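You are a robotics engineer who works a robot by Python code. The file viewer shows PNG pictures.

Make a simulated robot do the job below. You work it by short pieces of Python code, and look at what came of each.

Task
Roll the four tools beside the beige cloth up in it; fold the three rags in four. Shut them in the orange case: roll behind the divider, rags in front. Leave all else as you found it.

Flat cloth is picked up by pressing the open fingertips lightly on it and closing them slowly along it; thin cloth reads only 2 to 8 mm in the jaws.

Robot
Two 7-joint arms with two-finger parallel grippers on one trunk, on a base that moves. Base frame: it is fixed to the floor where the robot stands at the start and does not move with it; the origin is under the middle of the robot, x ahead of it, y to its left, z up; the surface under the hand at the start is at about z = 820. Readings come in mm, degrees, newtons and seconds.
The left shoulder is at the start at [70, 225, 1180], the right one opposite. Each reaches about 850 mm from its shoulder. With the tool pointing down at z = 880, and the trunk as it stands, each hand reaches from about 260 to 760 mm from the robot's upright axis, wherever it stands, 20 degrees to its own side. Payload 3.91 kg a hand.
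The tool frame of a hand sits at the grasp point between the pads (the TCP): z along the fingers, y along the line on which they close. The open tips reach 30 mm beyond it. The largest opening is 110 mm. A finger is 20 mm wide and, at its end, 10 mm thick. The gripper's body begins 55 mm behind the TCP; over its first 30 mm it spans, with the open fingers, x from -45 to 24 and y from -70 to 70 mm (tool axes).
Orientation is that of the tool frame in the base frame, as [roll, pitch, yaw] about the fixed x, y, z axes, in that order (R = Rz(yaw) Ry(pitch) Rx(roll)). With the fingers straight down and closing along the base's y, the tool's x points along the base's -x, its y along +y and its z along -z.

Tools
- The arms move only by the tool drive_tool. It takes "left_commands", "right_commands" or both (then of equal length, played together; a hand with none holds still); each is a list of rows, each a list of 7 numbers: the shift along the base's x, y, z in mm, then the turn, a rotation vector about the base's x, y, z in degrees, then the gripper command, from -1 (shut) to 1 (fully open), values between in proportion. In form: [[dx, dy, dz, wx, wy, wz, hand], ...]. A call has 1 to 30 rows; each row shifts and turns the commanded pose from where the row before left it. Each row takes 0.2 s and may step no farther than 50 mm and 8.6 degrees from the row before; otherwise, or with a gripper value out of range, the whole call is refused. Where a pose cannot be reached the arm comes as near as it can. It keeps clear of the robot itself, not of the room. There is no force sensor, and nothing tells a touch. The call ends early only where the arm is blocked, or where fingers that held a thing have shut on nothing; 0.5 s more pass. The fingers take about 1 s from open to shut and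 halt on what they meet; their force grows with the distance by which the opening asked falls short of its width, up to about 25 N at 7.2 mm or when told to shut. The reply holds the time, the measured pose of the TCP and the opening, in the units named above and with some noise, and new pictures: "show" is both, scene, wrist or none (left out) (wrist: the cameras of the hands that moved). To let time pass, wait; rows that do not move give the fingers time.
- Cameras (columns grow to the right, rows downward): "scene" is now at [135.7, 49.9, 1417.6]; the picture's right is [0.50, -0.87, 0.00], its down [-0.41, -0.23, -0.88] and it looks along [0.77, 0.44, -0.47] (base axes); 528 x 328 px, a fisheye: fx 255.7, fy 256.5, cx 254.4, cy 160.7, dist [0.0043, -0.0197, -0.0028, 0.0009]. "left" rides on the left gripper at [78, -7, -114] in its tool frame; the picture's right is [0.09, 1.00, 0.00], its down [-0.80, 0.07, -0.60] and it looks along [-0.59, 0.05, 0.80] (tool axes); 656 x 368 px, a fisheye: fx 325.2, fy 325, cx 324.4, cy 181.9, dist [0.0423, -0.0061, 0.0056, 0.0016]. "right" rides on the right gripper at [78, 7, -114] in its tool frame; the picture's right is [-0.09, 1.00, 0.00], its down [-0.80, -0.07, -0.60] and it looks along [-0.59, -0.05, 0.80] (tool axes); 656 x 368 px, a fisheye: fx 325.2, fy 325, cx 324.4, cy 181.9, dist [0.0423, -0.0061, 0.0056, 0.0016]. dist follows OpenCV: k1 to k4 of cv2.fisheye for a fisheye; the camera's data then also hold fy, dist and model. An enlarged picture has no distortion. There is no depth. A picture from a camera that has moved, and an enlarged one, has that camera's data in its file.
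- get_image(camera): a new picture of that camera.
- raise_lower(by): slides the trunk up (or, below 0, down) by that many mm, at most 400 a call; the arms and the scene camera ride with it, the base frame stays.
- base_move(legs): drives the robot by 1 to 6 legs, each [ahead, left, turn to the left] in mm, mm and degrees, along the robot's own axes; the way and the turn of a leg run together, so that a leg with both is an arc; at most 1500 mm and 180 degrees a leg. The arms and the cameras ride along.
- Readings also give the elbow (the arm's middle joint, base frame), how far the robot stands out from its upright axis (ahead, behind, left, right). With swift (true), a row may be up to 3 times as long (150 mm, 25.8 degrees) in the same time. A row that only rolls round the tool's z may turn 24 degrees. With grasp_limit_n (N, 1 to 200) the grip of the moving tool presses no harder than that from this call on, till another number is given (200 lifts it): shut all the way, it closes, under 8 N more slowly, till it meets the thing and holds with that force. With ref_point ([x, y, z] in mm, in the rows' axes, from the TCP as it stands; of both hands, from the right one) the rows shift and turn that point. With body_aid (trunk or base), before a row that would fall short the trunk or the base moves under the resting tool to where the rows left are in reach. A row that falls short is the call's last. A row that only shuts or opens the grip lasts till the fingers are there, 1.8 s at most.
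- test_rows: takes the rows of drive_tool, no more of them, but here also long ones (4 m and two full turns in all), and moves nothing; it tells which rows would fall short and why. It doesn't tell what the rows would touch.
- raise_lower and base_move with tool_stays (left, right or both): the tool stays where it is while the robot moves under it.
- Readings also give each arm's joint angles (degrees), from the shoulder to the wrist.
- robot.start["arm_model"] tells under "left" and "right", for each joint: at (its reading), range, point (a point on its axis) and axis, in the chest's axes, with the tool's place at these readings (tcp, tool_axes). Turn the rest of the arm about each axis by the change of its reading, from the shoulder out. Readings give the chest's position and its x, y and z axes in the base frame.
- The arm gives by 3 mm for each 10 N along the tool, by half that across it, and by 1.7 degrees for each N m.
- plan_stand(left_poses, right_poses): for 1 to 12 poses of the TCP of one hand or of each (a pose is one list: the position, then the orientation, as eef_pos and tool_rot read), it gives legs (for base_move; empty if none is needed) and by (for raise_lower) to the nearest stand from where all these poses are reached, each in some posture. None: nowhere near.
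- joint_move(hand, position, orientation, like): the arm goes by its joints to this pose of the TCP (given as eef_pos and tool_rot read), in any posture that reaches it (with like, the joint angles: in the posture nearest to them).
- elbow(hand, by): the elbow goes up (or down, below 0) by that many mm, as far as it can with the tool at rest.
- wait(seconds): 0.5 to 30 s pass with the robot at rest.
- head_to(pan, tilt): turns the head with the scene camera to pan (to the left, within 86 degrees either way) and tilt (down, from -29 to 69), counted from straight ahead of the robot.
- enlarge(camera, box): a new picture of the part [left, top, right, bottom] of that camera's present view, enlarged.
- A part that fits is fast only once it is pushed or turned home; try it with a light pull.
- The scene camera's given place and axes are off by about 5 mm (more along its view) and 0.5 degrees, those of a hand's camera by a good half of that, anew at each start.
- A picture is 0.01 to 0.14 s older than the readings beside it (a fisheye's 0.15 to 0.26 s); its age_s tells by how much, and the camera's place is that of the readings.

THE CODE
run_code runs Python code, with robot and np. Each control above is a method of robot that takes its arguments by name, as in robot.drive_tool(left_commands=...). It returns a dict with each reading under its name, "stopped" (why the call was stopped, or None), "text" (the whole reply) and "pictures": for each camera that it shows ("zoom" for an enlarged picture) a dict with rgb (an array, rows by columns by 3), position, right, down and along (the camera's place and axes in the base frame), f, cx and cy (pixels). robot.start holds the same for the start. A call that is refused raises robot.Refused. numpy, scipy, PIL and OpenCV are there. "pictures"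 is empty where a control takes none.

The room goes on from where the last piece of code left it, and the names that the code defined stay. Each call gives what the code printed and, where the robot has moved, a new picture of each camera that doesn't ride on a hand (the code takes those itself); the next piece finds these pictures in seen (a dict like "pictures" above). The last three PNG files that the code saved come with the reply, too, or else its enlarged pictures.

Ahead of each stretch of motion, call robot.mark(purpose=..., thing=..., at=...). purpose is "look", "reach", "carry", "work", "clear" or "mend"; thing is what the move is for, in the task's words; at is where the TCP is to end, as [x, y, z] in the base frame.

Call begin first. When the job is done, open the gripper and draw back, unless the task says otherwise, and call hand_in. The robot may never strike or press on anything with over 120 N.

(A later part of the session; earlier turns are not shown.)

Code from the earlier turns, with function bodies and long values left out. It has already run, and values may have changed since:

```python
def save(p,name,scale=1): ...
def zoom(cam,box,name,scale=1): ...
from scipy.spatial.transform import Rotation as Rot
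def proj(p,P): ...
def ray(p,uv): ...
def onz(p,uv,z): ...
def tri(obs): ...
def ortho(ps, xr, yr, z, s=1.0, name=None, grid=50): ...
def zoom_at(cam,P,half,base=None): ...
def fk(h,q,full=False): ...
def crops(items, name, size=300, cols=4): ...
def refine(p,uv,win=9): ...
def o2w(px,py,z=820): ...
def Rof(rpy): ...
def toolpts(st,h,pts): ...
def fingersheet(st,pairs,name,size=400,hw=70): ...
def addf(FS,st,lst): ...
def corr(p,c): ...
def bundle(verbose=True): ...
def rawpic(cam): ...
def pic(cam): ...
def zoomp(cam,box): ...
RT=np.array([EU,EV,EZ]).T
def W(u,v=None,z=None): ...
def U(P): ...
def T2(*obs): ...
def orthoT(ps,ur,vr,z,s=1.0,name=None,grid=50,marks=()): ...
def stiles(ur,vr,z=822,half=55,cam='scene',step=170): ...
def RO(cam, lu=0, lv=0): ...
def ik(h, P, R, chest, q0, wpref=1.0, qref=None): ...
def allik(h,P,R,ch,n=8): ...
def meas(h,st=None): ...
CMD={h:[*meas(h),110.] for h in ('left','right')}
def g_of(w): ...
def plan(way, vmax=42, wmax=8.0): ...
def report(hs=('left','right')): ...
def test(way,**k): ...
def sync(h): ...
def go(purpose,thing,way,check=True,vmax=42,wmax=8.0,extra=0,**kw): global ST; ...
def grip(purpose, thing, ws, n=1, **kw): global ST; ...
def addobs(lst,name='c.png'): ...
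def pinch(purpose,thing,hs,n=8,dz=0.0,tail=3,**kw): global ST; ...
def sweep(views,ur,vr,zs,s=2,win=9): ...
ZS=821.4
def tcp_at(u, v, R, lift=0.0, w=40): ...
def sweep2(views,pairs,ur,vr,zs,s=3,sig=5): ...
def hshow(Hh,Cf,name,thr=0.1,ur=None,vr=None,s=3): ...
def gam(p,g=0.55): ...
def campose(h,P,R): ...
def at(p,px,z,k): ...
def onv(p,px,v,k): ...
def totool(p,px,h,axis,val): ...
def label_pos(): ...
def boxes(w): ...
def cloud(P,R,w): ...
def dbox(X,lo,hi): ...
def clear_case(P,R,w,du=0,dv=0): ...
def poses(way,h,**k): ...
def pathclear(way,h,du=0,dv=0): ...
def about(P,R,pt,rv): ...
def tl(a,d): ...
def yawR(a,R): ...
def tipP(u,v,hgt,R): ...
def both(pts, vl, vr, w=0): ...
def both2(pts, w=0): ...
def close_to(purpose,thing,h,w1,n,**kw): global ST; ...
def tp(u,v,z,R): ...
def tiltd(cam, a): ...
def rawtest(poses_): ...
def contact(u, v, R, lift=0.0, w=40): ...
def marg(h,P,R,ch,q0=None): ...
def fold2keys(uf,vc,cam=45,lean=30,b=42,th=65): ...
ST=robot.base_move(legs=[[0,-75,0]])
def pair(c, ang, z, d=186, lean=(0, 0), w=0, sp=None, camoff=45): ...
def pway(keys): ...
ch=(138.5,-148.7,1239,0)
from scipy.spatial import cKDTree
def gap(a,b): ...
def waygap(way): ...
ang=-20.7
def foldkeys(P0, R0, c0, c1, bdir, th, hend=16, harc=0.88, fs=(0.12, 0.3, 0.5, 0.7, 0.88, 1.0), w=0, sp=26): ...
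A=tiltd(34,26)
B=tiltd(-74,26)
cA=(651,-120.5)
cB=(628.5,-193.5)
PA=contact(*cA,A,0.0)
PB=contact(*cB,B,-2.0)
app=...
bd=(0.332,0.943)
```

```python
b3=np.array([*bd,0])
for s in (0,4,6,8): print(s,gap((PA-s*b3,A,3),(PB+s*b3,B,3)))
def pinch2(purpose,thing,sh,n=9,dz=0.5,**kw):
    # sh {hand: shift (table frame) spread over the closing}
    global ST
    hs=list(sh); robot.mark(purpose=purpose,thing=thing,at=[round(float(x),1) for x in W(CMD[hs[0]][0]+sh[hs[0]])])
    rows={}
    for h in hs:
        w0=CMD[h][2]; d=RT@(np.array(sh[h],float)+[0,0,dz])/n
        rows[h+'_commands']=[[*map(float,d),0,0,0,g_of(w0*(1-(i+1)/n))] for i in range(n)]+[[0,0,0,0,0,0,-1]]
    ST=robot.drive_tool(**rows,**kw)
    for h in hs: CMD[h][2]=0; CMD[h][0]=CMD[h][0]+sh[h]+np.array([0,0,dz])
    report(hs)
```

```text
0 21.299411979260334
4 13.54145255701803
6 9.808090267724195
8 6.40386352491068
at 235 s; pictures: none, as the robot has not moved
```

```python
pinch2("reach","yellow rag",{'left':-5*b3,'right':4*b3})
save(gam(zoom_at('left',W(*cA,822),70),0.8),'l.png',1); save(gam(zoom_at('right',W(*cB,822),70),0.8),'r.png',1)
save(zoom_at('scene',W(640,-157,850),45),'z.png',1.5)
```

```text
left: at [ 653.3 -121.1  854.7] err [0.2 1.5 1.7] roterr [-0.4  0.2 -0. ] width 2.3 q [86, 4, -117, 50, -70, 40, -8] elbow [ 502.   80. 1206.]
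right: at [ 632.4 -191.6  852.7] err [1.3 2.6 1.7] roterr [ 0.5 -0.3 -0.2] width 3.8 q [95, 25, -125, 86, -36, 24, 51] elbow [ 482. -485. 1246.]
t 239.5 chest z 1234.2 stopped: None
at 240 s; pictures: scene, l.png, r.png, z.png
```

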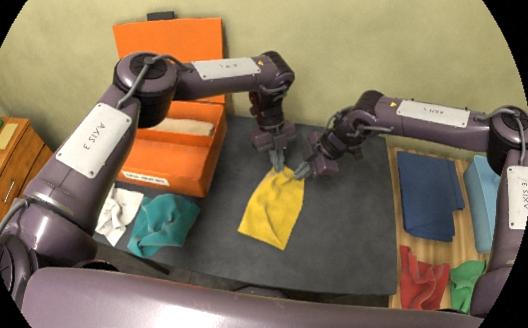

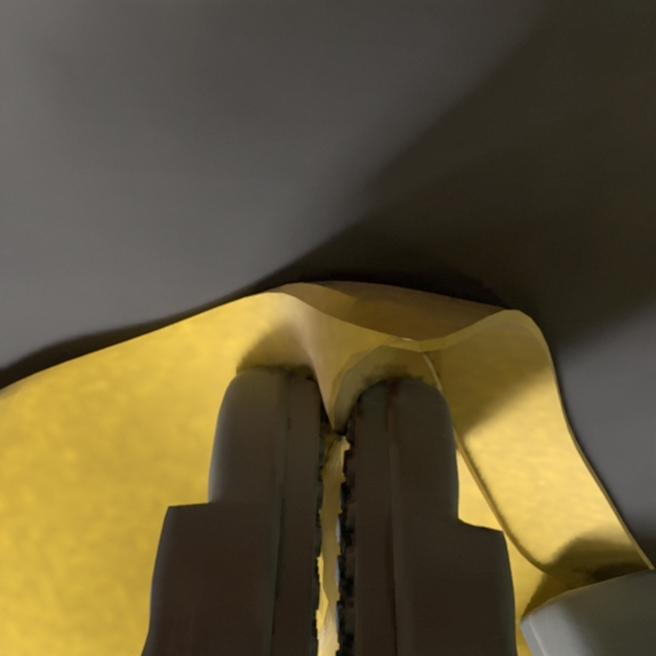

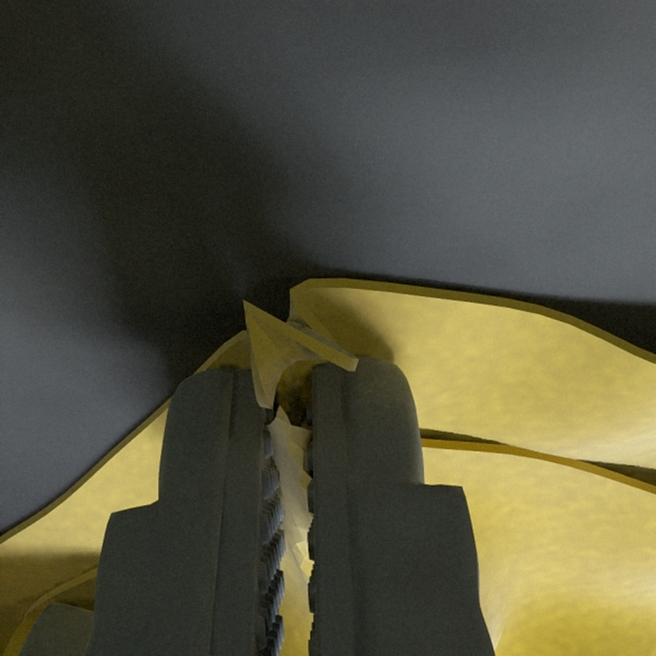

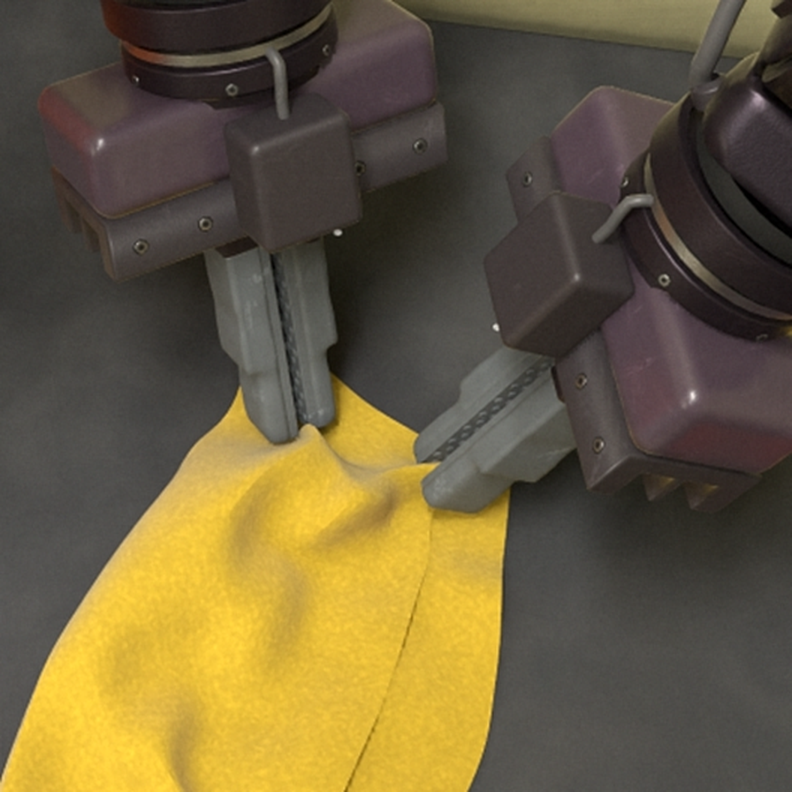

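```python
t=stiles((380,700),(-300,20),ZS,step=110)
orthoT(t,(380,700),(-300,20),ZS,3,'o.png',grid=20)
```

```text
at 240 s; pictures: o.png
```

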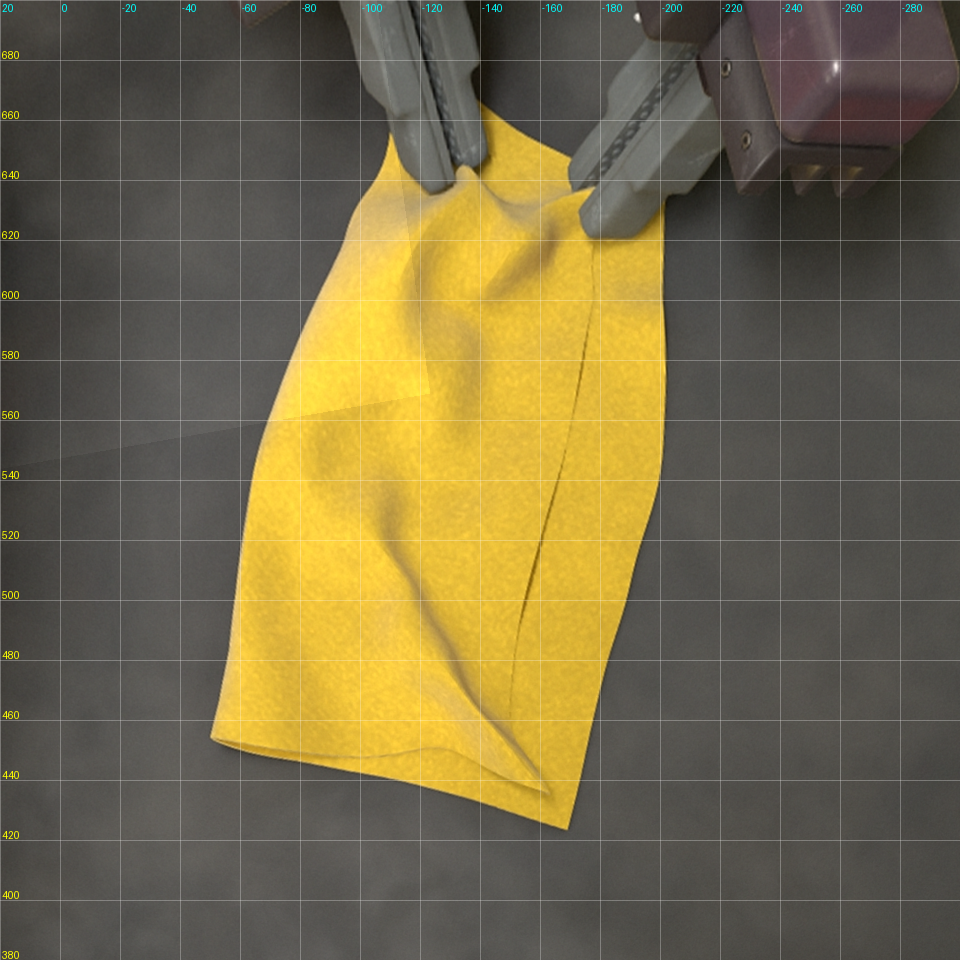

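```python
cA=(649.3,-125.2); cB=(629.8,-189.7); bd=(0.28,0.96)
FS=(0.1,0.24,0.39,0.61,0.75,0.88,1.0)
fl=foldkeys(CMD['left'][0],A,cA,(472,-84),bd,60,hend=24,harc=0.98,fs=FS); fr=foldkeys(CMD['right'][0],B,cB,(452.5,-148.5),bd,60,hend=24,harc=0.98,fs=FS)
way={'left':fl[:3],'right':fr[:3]}; waygap(way)
go("work","yellow rag",way)
save(zoom_at('scene',W(560,-140,860),55),'z.png',1.6)
save(gam(pic('left'),0.7),'l.png',1.3); save(gam(pic('right'),0.7),'r.png',1.3)
print(fl[3][0]-fl[2][0],fr[3][0]-fr[2][0])
```

```text
hand gap 12.6
5 rows: every row is in reach
left: at [ 582.7 -102.9  941.3] err [-1.1  2.9  0.9] roterr [-0.2  0.3 -0. ] width 2.3 q [92, 37, -101, 107, -61, 6, 10] elbow [ 454.  243. 1240.]
right: at [ 562.7 -175.3  939.5] err [0.2 2.3 1.1] roterr [ 0.1 -0.1 -0.2] width 3.4 q [111, 30, -124, 121, -42, -9, 65] elbow [ 458. -509. 1319.]
t 241.6 chest z 1234.4 stopped: None
[-6.56684690e+01  1.55923211e+01 -2.62105515e-02] [-65.23165847  15.464918     0.10518462]
at 242 s; pictures: scene, z.png, l.png, r.png
```

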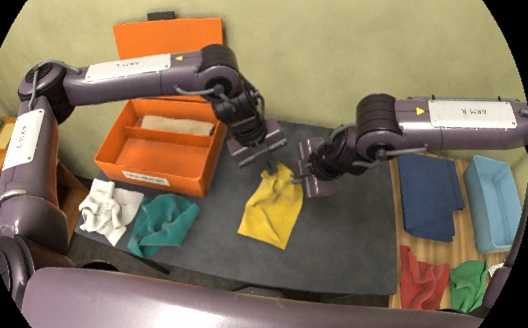

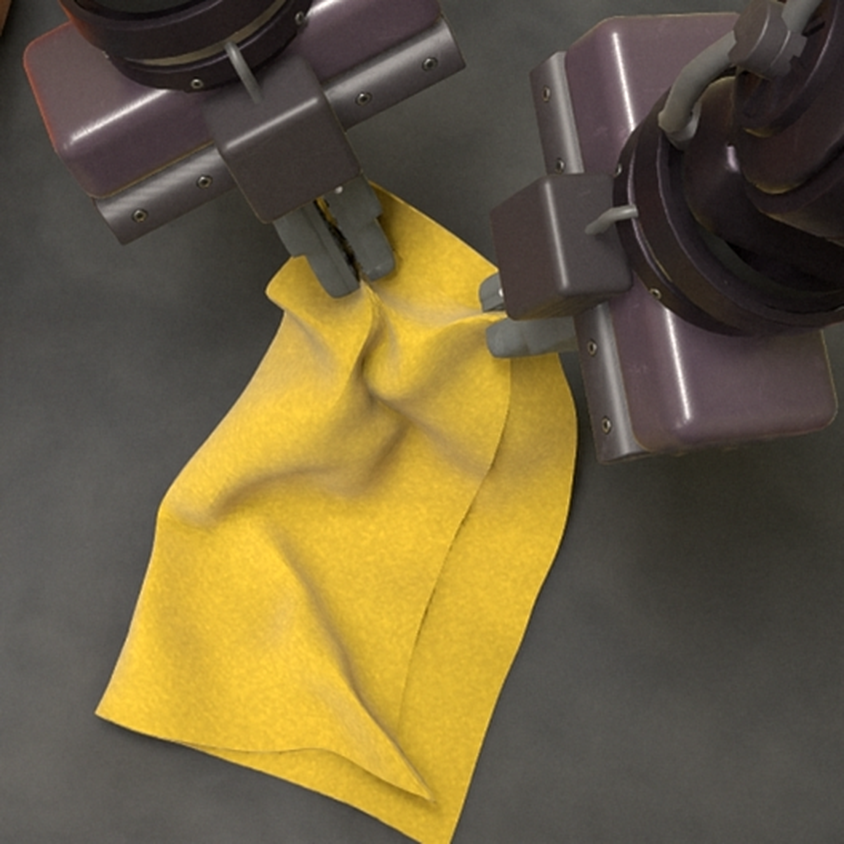

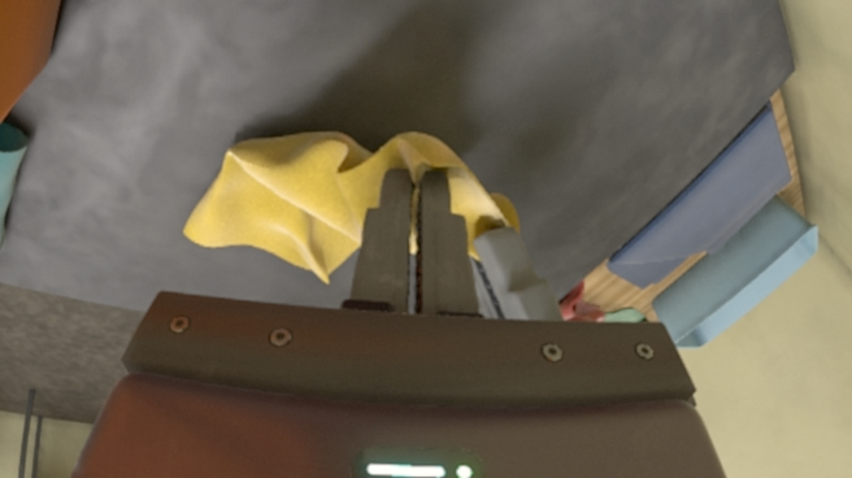

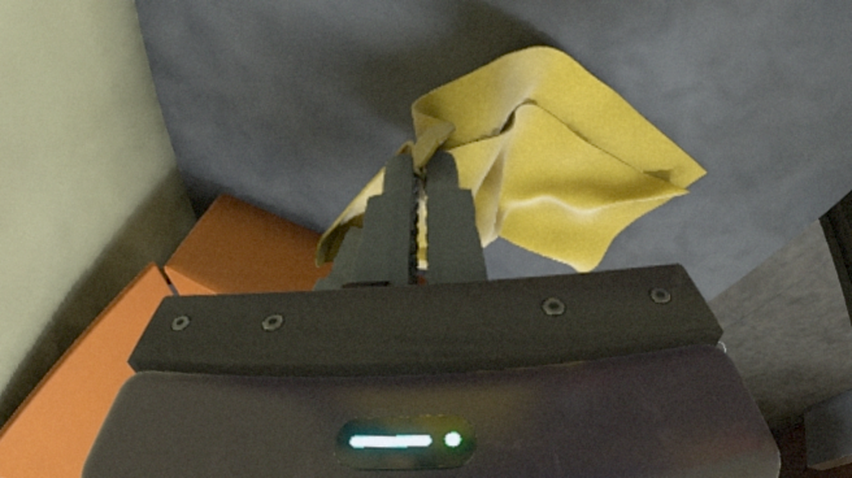

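```python
robot.mark(purpose="work",thing="yellow rag",at=[round(float(x),1) for x in W(fl[3][0])])
before={h:meas(h)[0] for h in ('left','right')}
ST=robot.base_move(legs=[[-62,15,0]])
d=np.mean([meas(h)[0]-before[h] for h in before],0); print(d,U(ST['chest position']),ST['stopped'])
sync('left');sync('right')
way={'left':fl[4:],'right':fr[4:]}; waygap(way); pathclear(way,'left',-2,-2); pathclear(way,'right',-2,-2); test(way)
t=stiles((380,700),(-300,20),ZS,step=110)
orthoT(t,(380,700),(-300,20),ZS,3,'o.png',grid=20)
save(gam(pic('left'),0.7),'l.png',1.3); save(gam(pic('right'),0.7),'r.png',1.3)
```

```text
[-61.65694487  14.24723303   0.3       ] [  76.03244992 -131.8797428  1234.4       ] None
hand gap 12.6
{'front': 49.2, 'rear': 213.3, 'right': 49.2, 'left': 327.8, 'div': 168.1, 'floor': 109.6, 'lid': 205.1, 'wall': 231.4, 'table': 11.2}
{'front': 188.1, 'rear': 322.2, 'right': 188.1, 'left': 500.9, 'div': 259.0, 'floor': 191.0, 'lid': 328.0, 'wall': 301.2, 'table': 11.0}
6 rows: every row is in reach
at 243 s; pictures: scene, o.png, l.png, r.png
```

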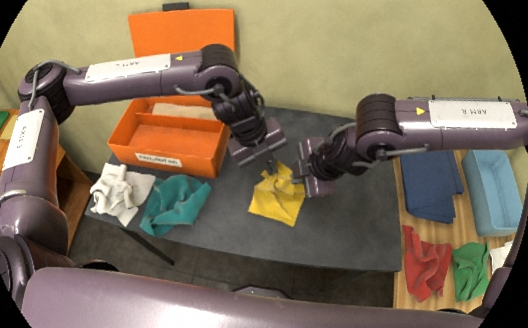

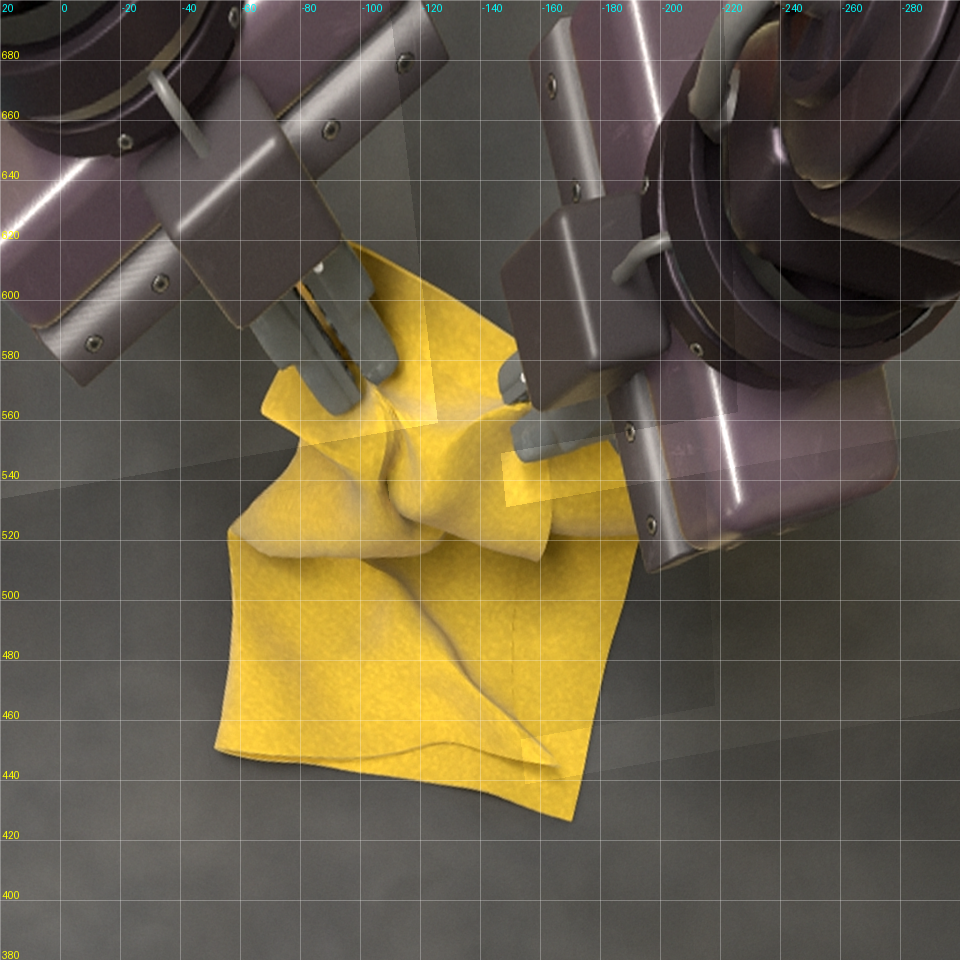

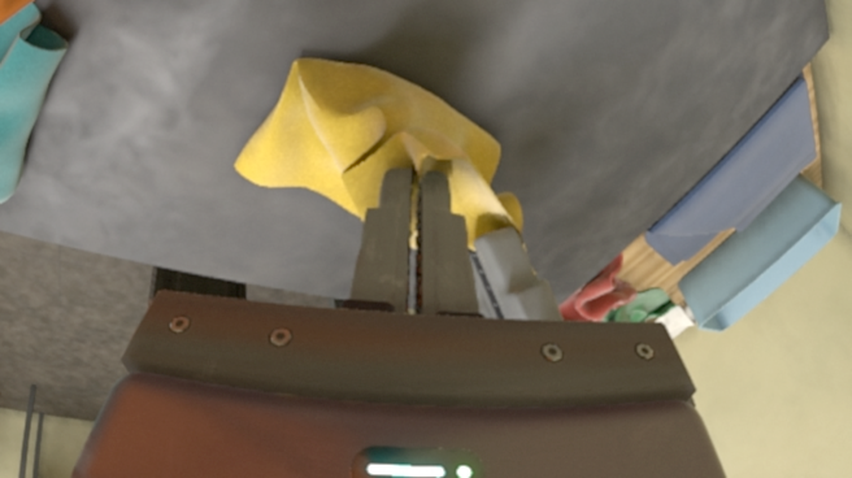

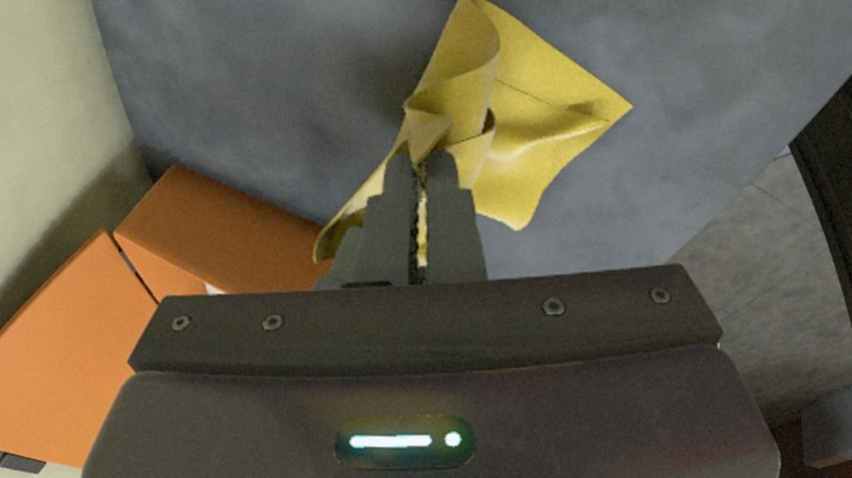

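```python
PA2=PA-5*b3+[0,0,.5]; PB2=PB+4*b3+[0,0,.5]
for th in (80,72,64):
    fl=foldkeys(PA2,A,cA,(464,-82),bd,th,hend=27,harc=0.98,fs=FS); fr=foldkeys(PB2,B,cB,(444.5,-146.5),bd,th,hend=27,harc=0.98,fs=FS)
    way={'left':fl[4:],'right':fr[4:]}
    a3=np.array([bd[1],-bd[0],0])
    ext={h:way[h]+[(way[h][-1][0]-35*a3+[0,0,4],None,20)] for h in way}
    print(th); waygap(ext); pathclear(ext,'left',-2,-2); pathclear(ext,'right',-2,-2); test(ext)
```

```text
80
hand gap 12.6
{'front': 74.5, 'rear': 212.1, 'right': 74.5, 'left': 324.9, 'div': 168.1, 'floor': 112.4, 'lid': 203.1, 'wall': 228.7, 'table': 5.7}
{'front': 187.7, 'rear': 319.8, 'right': 187.7, 'left': 499.9, 'div': 257.4, 'floor': 192.4, 'lid': 325.5, 'wall': 298.4, 'table': 0.3}
9 rows: every row is in reach
72
hand gap 12.6
{'front': 68.9, 'rear': 213.5, 'right': 68.9, 'left': 325.6, 'div': 169.0, 'floor': 114.1, 'lid': 204.7, 'wall': 230.6, 'table': 9.3}
{'front': 187.7, 'rear': 320.9, 'right': 187.7, 'left': 500.0, 'div': 258.3, 'floor': 192.4, 'lid': 326.7, 'wall': 300.2, 'table': 9.0}
8 rows: right hand would fall short: row 6, 7, 8 (row 6: the arm would meet the robot's body; short by 19.0 mm and 4.0 degrees; another posture of the arm reaches the last pose; with body_aid the robot looks for a place from which the rows are in reach)
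64
hand gap 12.6
{'front': 60.9, 'rear': 215.7, 'right': 60.9, 'left': 327.0, 'div': 170.5, 'floor': 115.7, 'lid': 207.2, 'wall': 233.6, 'table': 11.4}
{'front': 187.7, 'rear': 322.9, 'right': 187.7, 'left': 500.2, 'div': 259.7, 'floor': 192.4, 'lid': 328.6, 'wall': 303.2, 'table': 10.8}
7 rows: every row is in reach
at 243 s; pictures: scene
```

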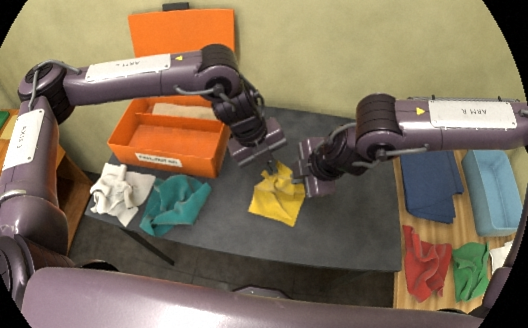

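```python
th=65
fl=foldkeys(PA2,A,cA,(464,-82),bd,th,hend=26,harc=0.98,fs=FS); fr=foldkeys(PB2,B,cB,(444.5,-146.5),bd,th,hend=26,harc=0.98,fs=FS)
way={'left':fl[4:],'right':fr[4:]}
go("work","yellow rag",way)
save(zoom_at('scene',W(480,-115,835),42),'z.png',1.7)
save(gam(pic('left'),0.7),'l.png',1.3); save(gam(pic('right'),0.7),'r.png',1.3)
```

```text
6 rows: every row is in reach
left: at [443.9 -72.6 861.2] err [ 1.7 -0.7 -0.6] roterr [-0.1  0.3  0.1] width 2.3 q [64, 58, -122, 129, 16, -37, -54] elbow [ 293.  340. 1151.]
right: at [ 423.6 -144.2  859.4] err [ 1.4 -0.2 -1.1] roterr [-0.1  0.1  0. ] width 3.4 q [64, 20, -112, 121, -66, -91, 63] elbow [ 398. -443. 1100.]
t 247.0 chest z 1234.0 stopped: None
at 247 s; pictures: scene, z.png, l.png, r.png
```

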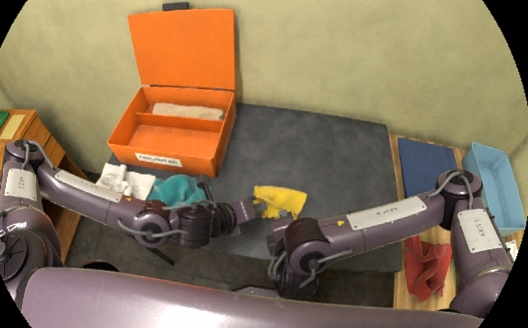

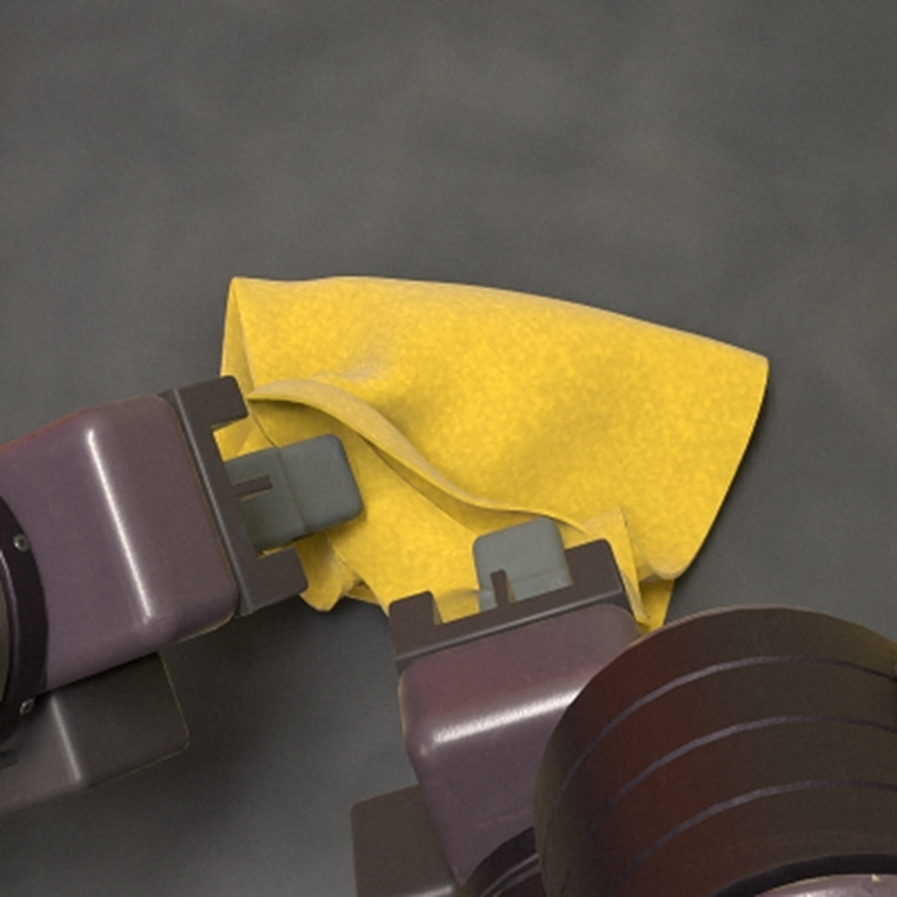

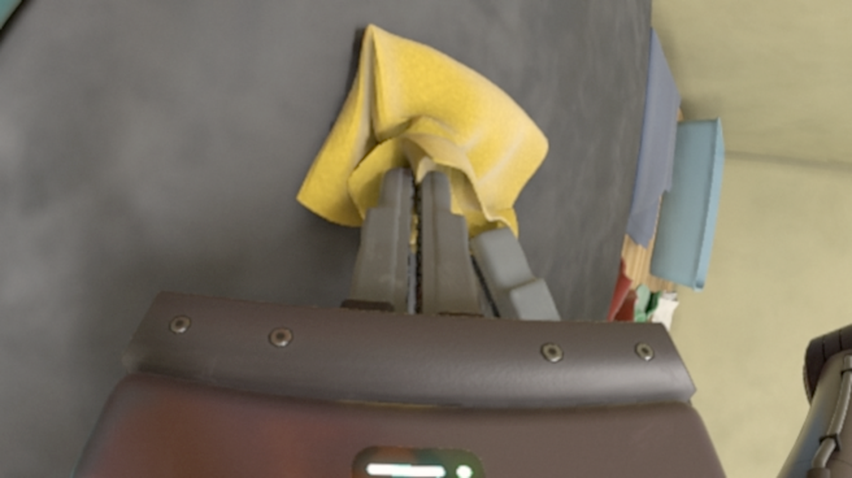

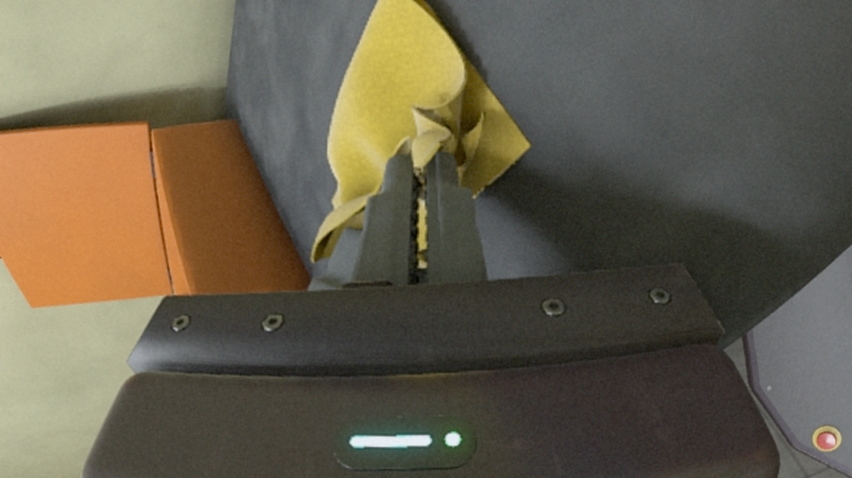

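```python
t=stiles((400,580),(-220,-20),ZS,step=100)
orthoT(t,(400,580),(-220,-20),ZS+4,5,'o.png',grid=20)
save(gam(zoom_at('left',W(480,-90,840),95),0.8),'l.png',1.3); save(gam(zoom_at('right',W(465,-140,840),95),0.8),'r.png',1.3)
```

```text
at 247 s; pictures: o.png, l.png, r.png
```

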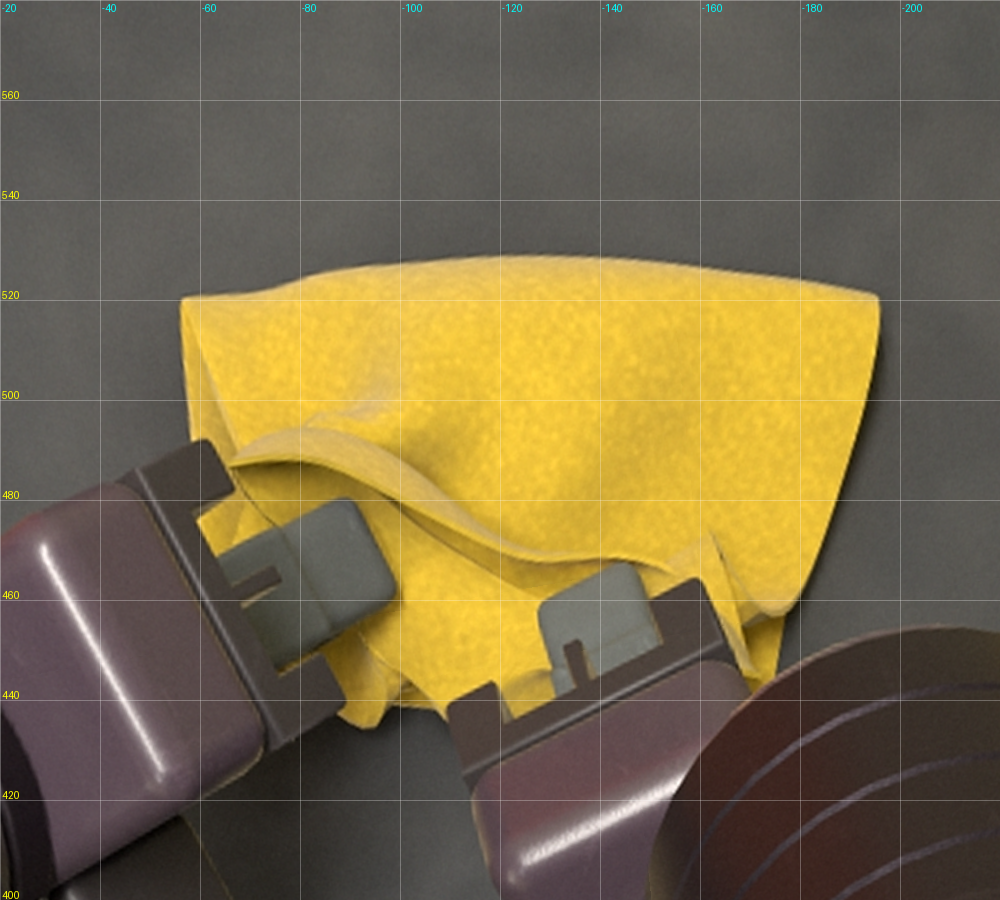

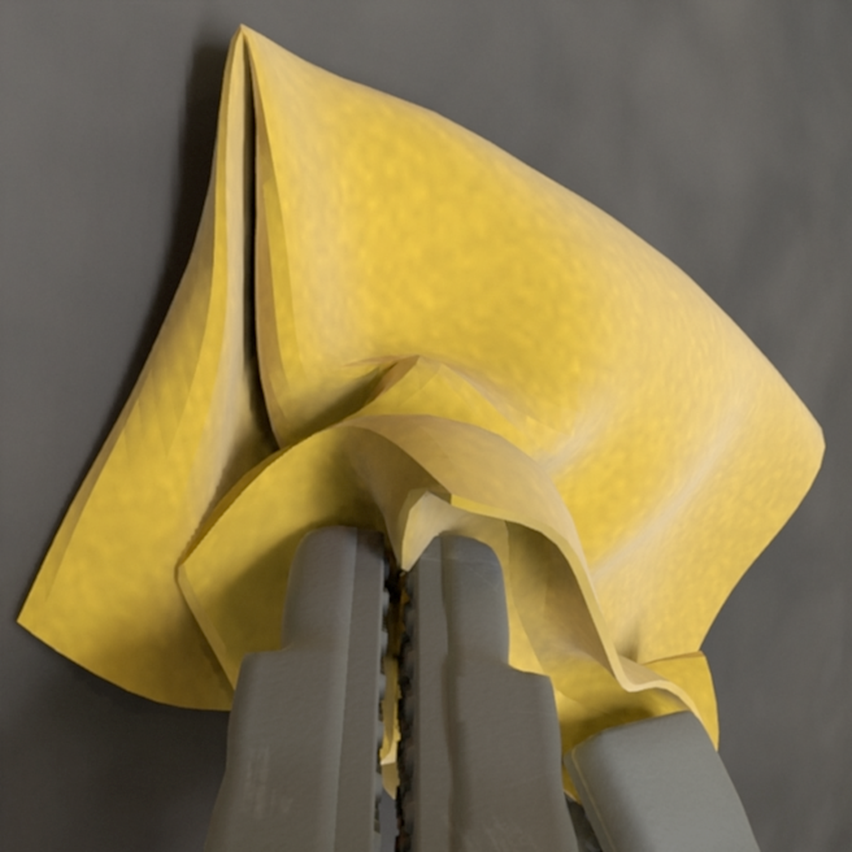

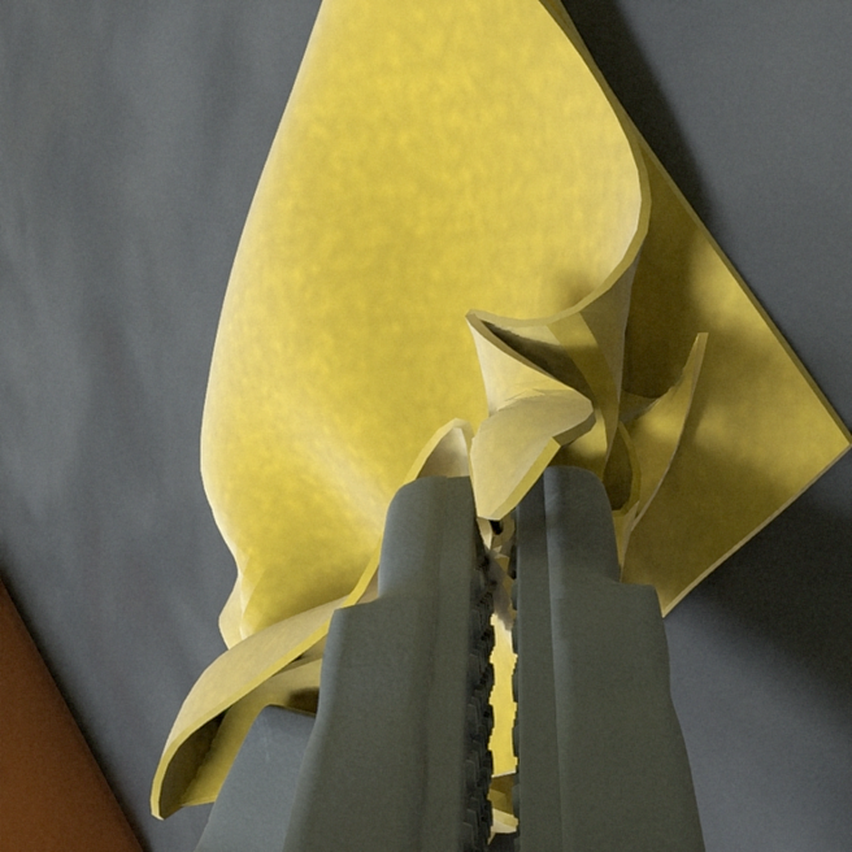

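```python
C0={'left':np.array([*cA,ZS+4]),'right':np.array([*cB,ZS+4])}; R0s={'left':A,'right':B}; P0s={'left':PA2,'right':PB2}
def rigid_setup():
    global RG
    c=(C0['left']+C0['right'])/2; d=C0['left']-C0['right']
    RG=dict(c=c,ang=np.degrees(np.arctan2(-d[0],d[1])),P=dict(P0s),R=dict(R0s),d=np.linalg.norm(d)); print(RG['c'],RG['ang'],RG['d'])
rigid_setup()
def rig(u,v,hgt,ang,th=0,sp=None,w=0):
    # both hands as one body: middle of the pinches at (u,v,ZS+hgt), held end facing ang, turned by th about the fold axis
    Q=Rot.from_euler('z',ang,degrees=True).as_matrix()@Rot.from_rotvec(np.radians([0,-th,0])).as_matrix()@Rot.from_euler('z',-RG['ang'],degrees=True).as_matrix()
    return [(np.array([u,v,ZS+hgt])+Q@(RG['P'][h]-RG['c']),Q@RG['R'][h],w,sp) for h in ('left','right')]
way=pway([rig(500,-122,95,-12,45,30),rig(560,-130,170,-6,25,32),rig(600,-132,226,0,12,30)])
waygap(way); pathclear(way,'left',-2,-2)
go("mend","yellow rag",way)
ST=robot.wait(seconds=1.0)
save(zoom_at('scene',W(590,-132,930),60),'z.png',1.6)
save(gam(pic('left'),0.7),'l.png',1.3); save(gam(pic('right'),0.7),'r.png',1.3)
```

```text
[ 639.55 -157.45  825.4 ] -16.821409890040833 67.3832323356486
hand gap 12.4
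{'front': 58.0, 'rear': 233.0, 'right': 58.0, 'left': 330.2, 'div': 203.7, 'floor': 118.1, 'lid': 131.8, 'wall': 139.4, 'table': 27.6}
10 rows: every row is in reach
left: at [ 599.8  -96.1 1074.8] err [ 2.6 -1.4 -0.2] roterr [ 0.3 -0.1  0.2] width 2.3 q [110, 25, -102, 84, -72, 32, 23] elbow [ 407.  203. 1325.]
right: at [ 599.  -169.8 1072.5] err [ 1.9 -0.2 -0.5] roterr [ 0.  -0.  -0.1] width 3.4 q [106, 28, -97, 87, -72, 27, 29] elbow [ 406. -482. 1309.]
t 249.6 chest z 1234.4 stopped: None
at 251 s; pictures: scene, z.png, l.png, r.png
```

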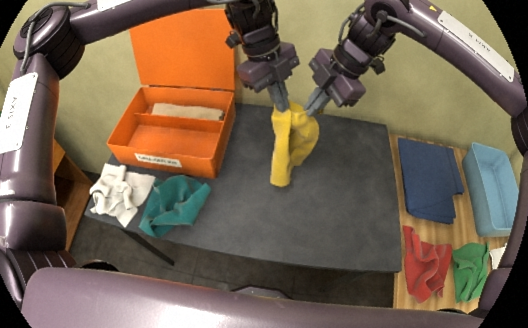

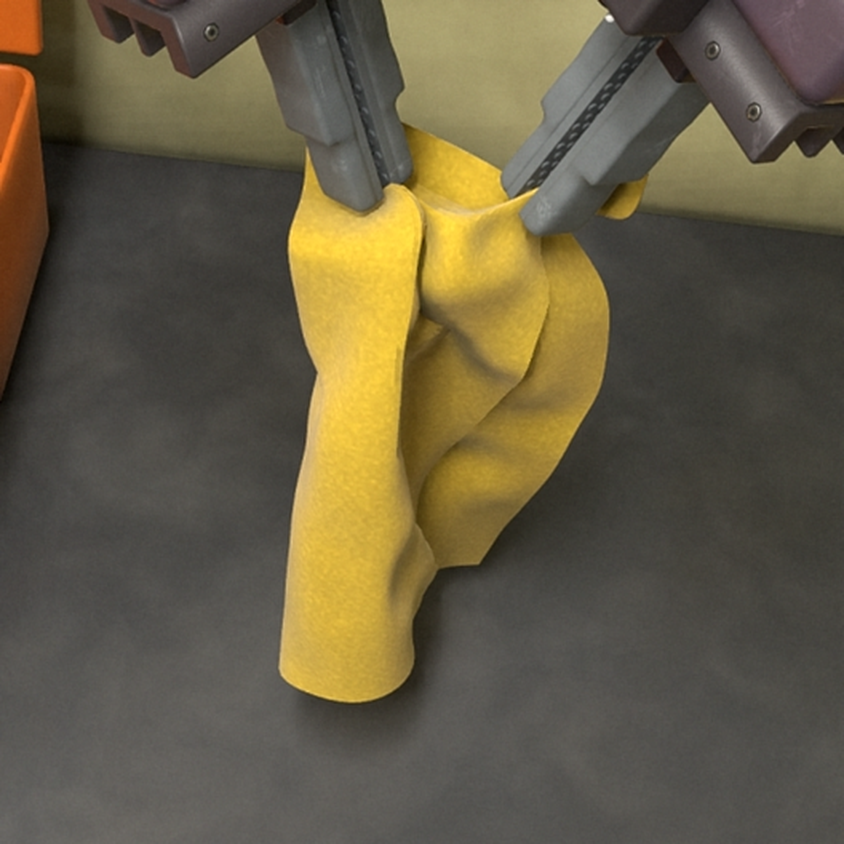

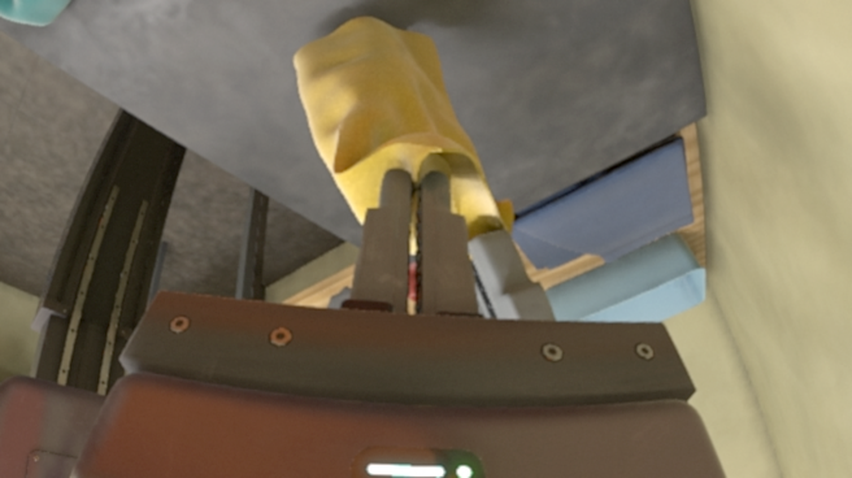

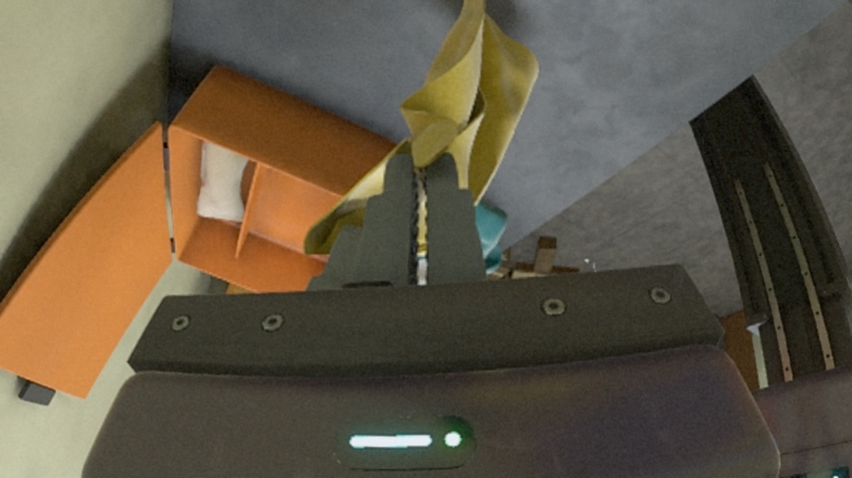

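```python
zs=zoom_at('scene',W(590,-132,930),60); zl=zoom_at('left',W(590,-132,880),110); 
save(zs,'z.png',1.6); save(gam(zl,0.8),'l.png',1.3)
for z in (830,850,870):
    print(z,[U(onz(zs,np.array(q)/1.6,z)).round(0).tolist() for q in ((280,670),(350,702),(413,665),(437,568),(480,565))])
zr=zoom_at('right',W(590,-132,880),110); save(gam(zr,0.7),'r.png',1.3)
```

```text
830 [[539.0, -96.0, 830.0], [529.0, -126.0, 830.0], [550.0, -149.0, 830.0], [599.0, -155.0, 830.0], [603.0, -172.0, 830.0]]
850 [[528.0, -97.0, 850.0], [518.0, -126.0, 850.0], [539.0, -148.0, 850.0], [585.0, -153.0, 850.0], [590.0, -170.0, 850.0]]
870 [[517.0, -98.0, 870.0], [508.0, -125.0, 870.0], [527.0, -147.0, 870.0], [572.0, -152.0, 870.0], [577.0, -168.0, 870.0]]
at 251 s; pictures: z.png, l.png, r.png
```

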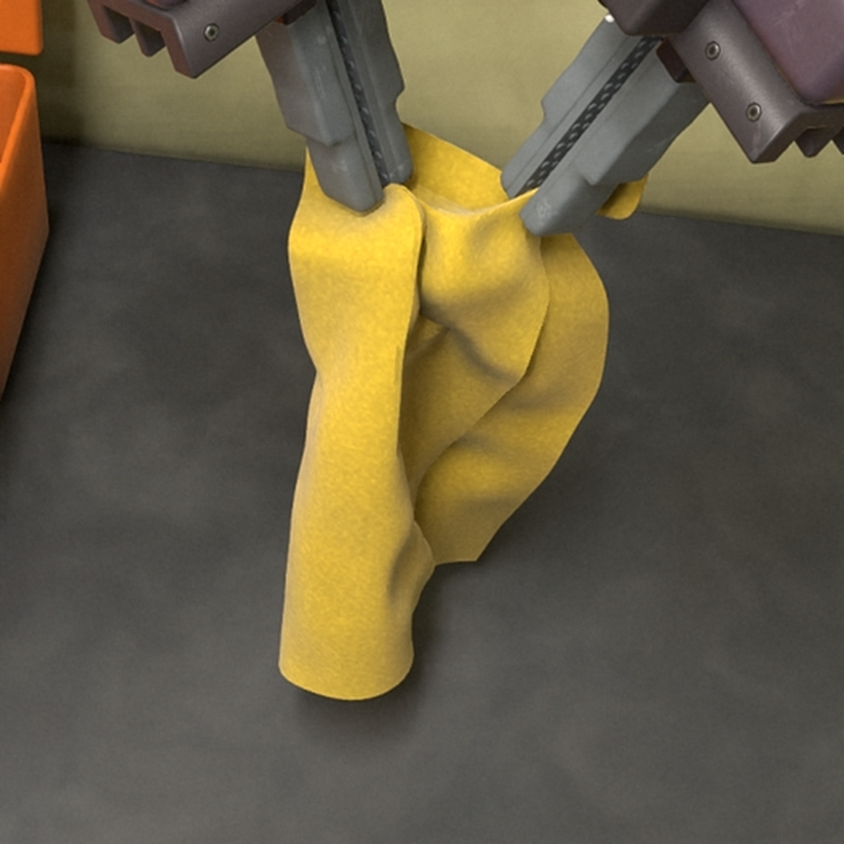

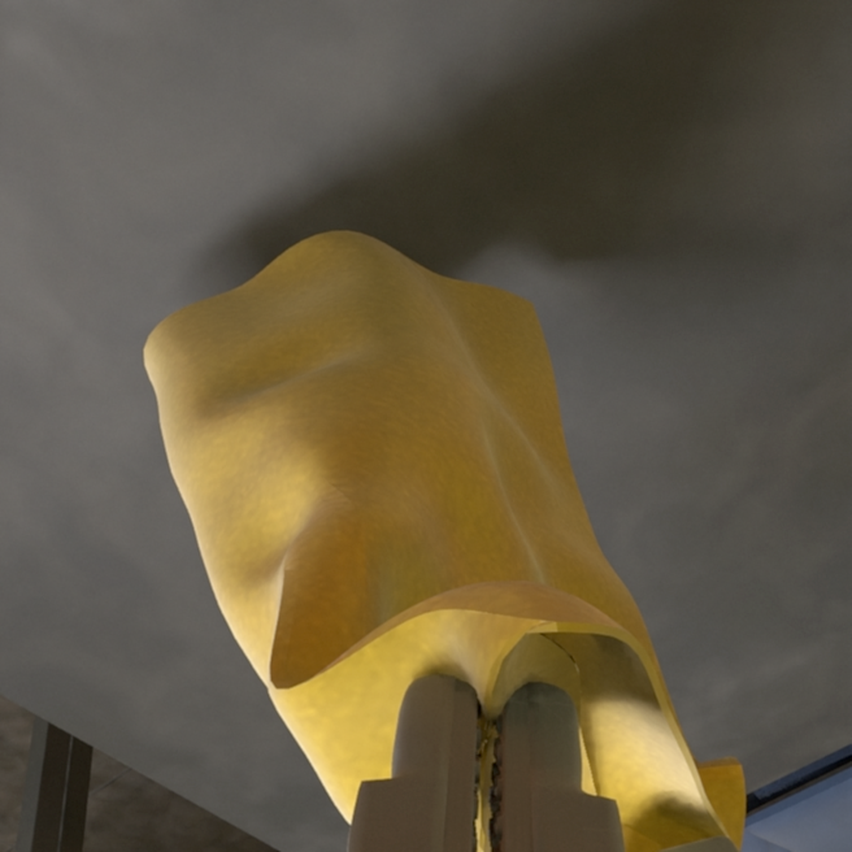

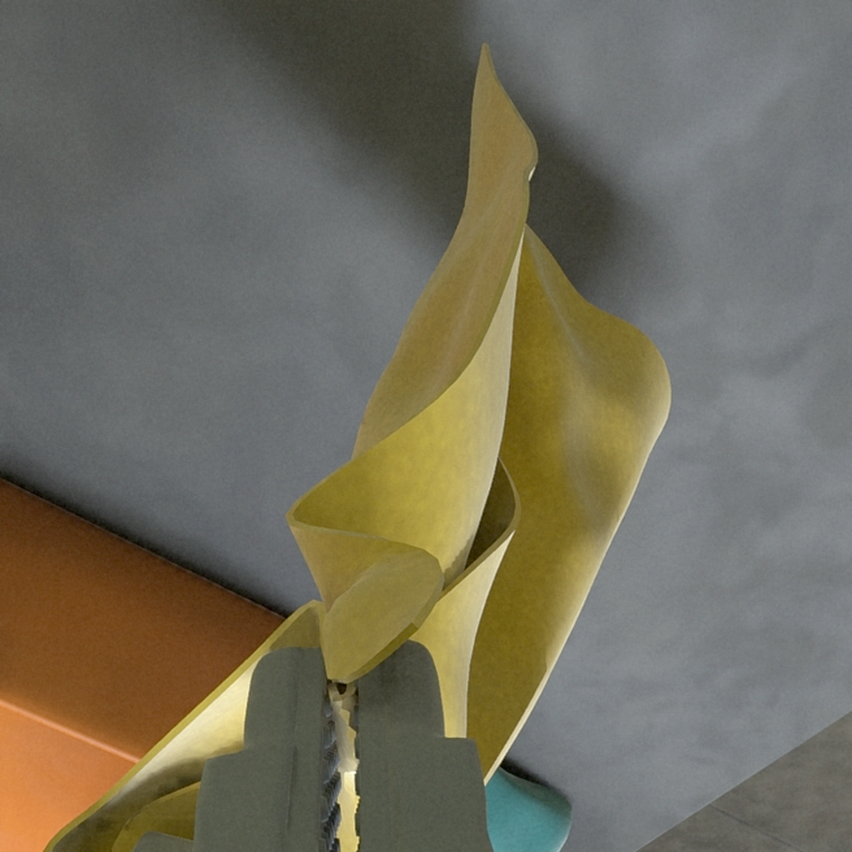

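```python
way=pway([rig(630,-110,216,-22,12,22),rig(598,-124,194,-20,14,26),rig(530,-156,150,0,20,28),rig(468,-185,102,18,24,28),rig(428,-204,68,25,26,24)])
waygap(way); pathclear(way,'left',-2,-2)
go("mend","yellow rag",way)
t=stiles((380,680),(-290,-30),ZS,step=110)
orthoT(t,(380,680),(-290,-30),ZS+2,3.4,'o.png',grid=20)
save(gam(pic('left'),0.7),'l.png',1.3); save(gam(pic('right'),0.7),'r.png',1.3)
```

```text
hand gap 11.3
{'front': 135.8, 'rear': 202.3, 'right': 135.8, 'left': 404.3, 'div': 197.0, 'floor': 216.7, 'lid': 75.9, 'wall': 67.4, 'table': 62.9}
14 rows: every row is in reach
left: at [ 405.8 -175.5  914.9] err [ 2.2 -1.2 -0.6] roterr [-0.1 -0.1 -0.1] width 2.3 q [92, 14, -106, 124, -66, -27, 86] elbow [ 438.  148. 1239.]
right: at [ 437.4 -242.6  912.7] err [ 1.6 -0.7 -0.8] roterr [ 0.3 -0.   0.1] width 3.4 q [90, 58, -107, 126, -53, -1, 2] elbow [ 316. -603. 1228.]
t 255.4 chest z 1233.7 stopped: None
at 255 s; pictures: scene, o.png, l.png, r.png
```

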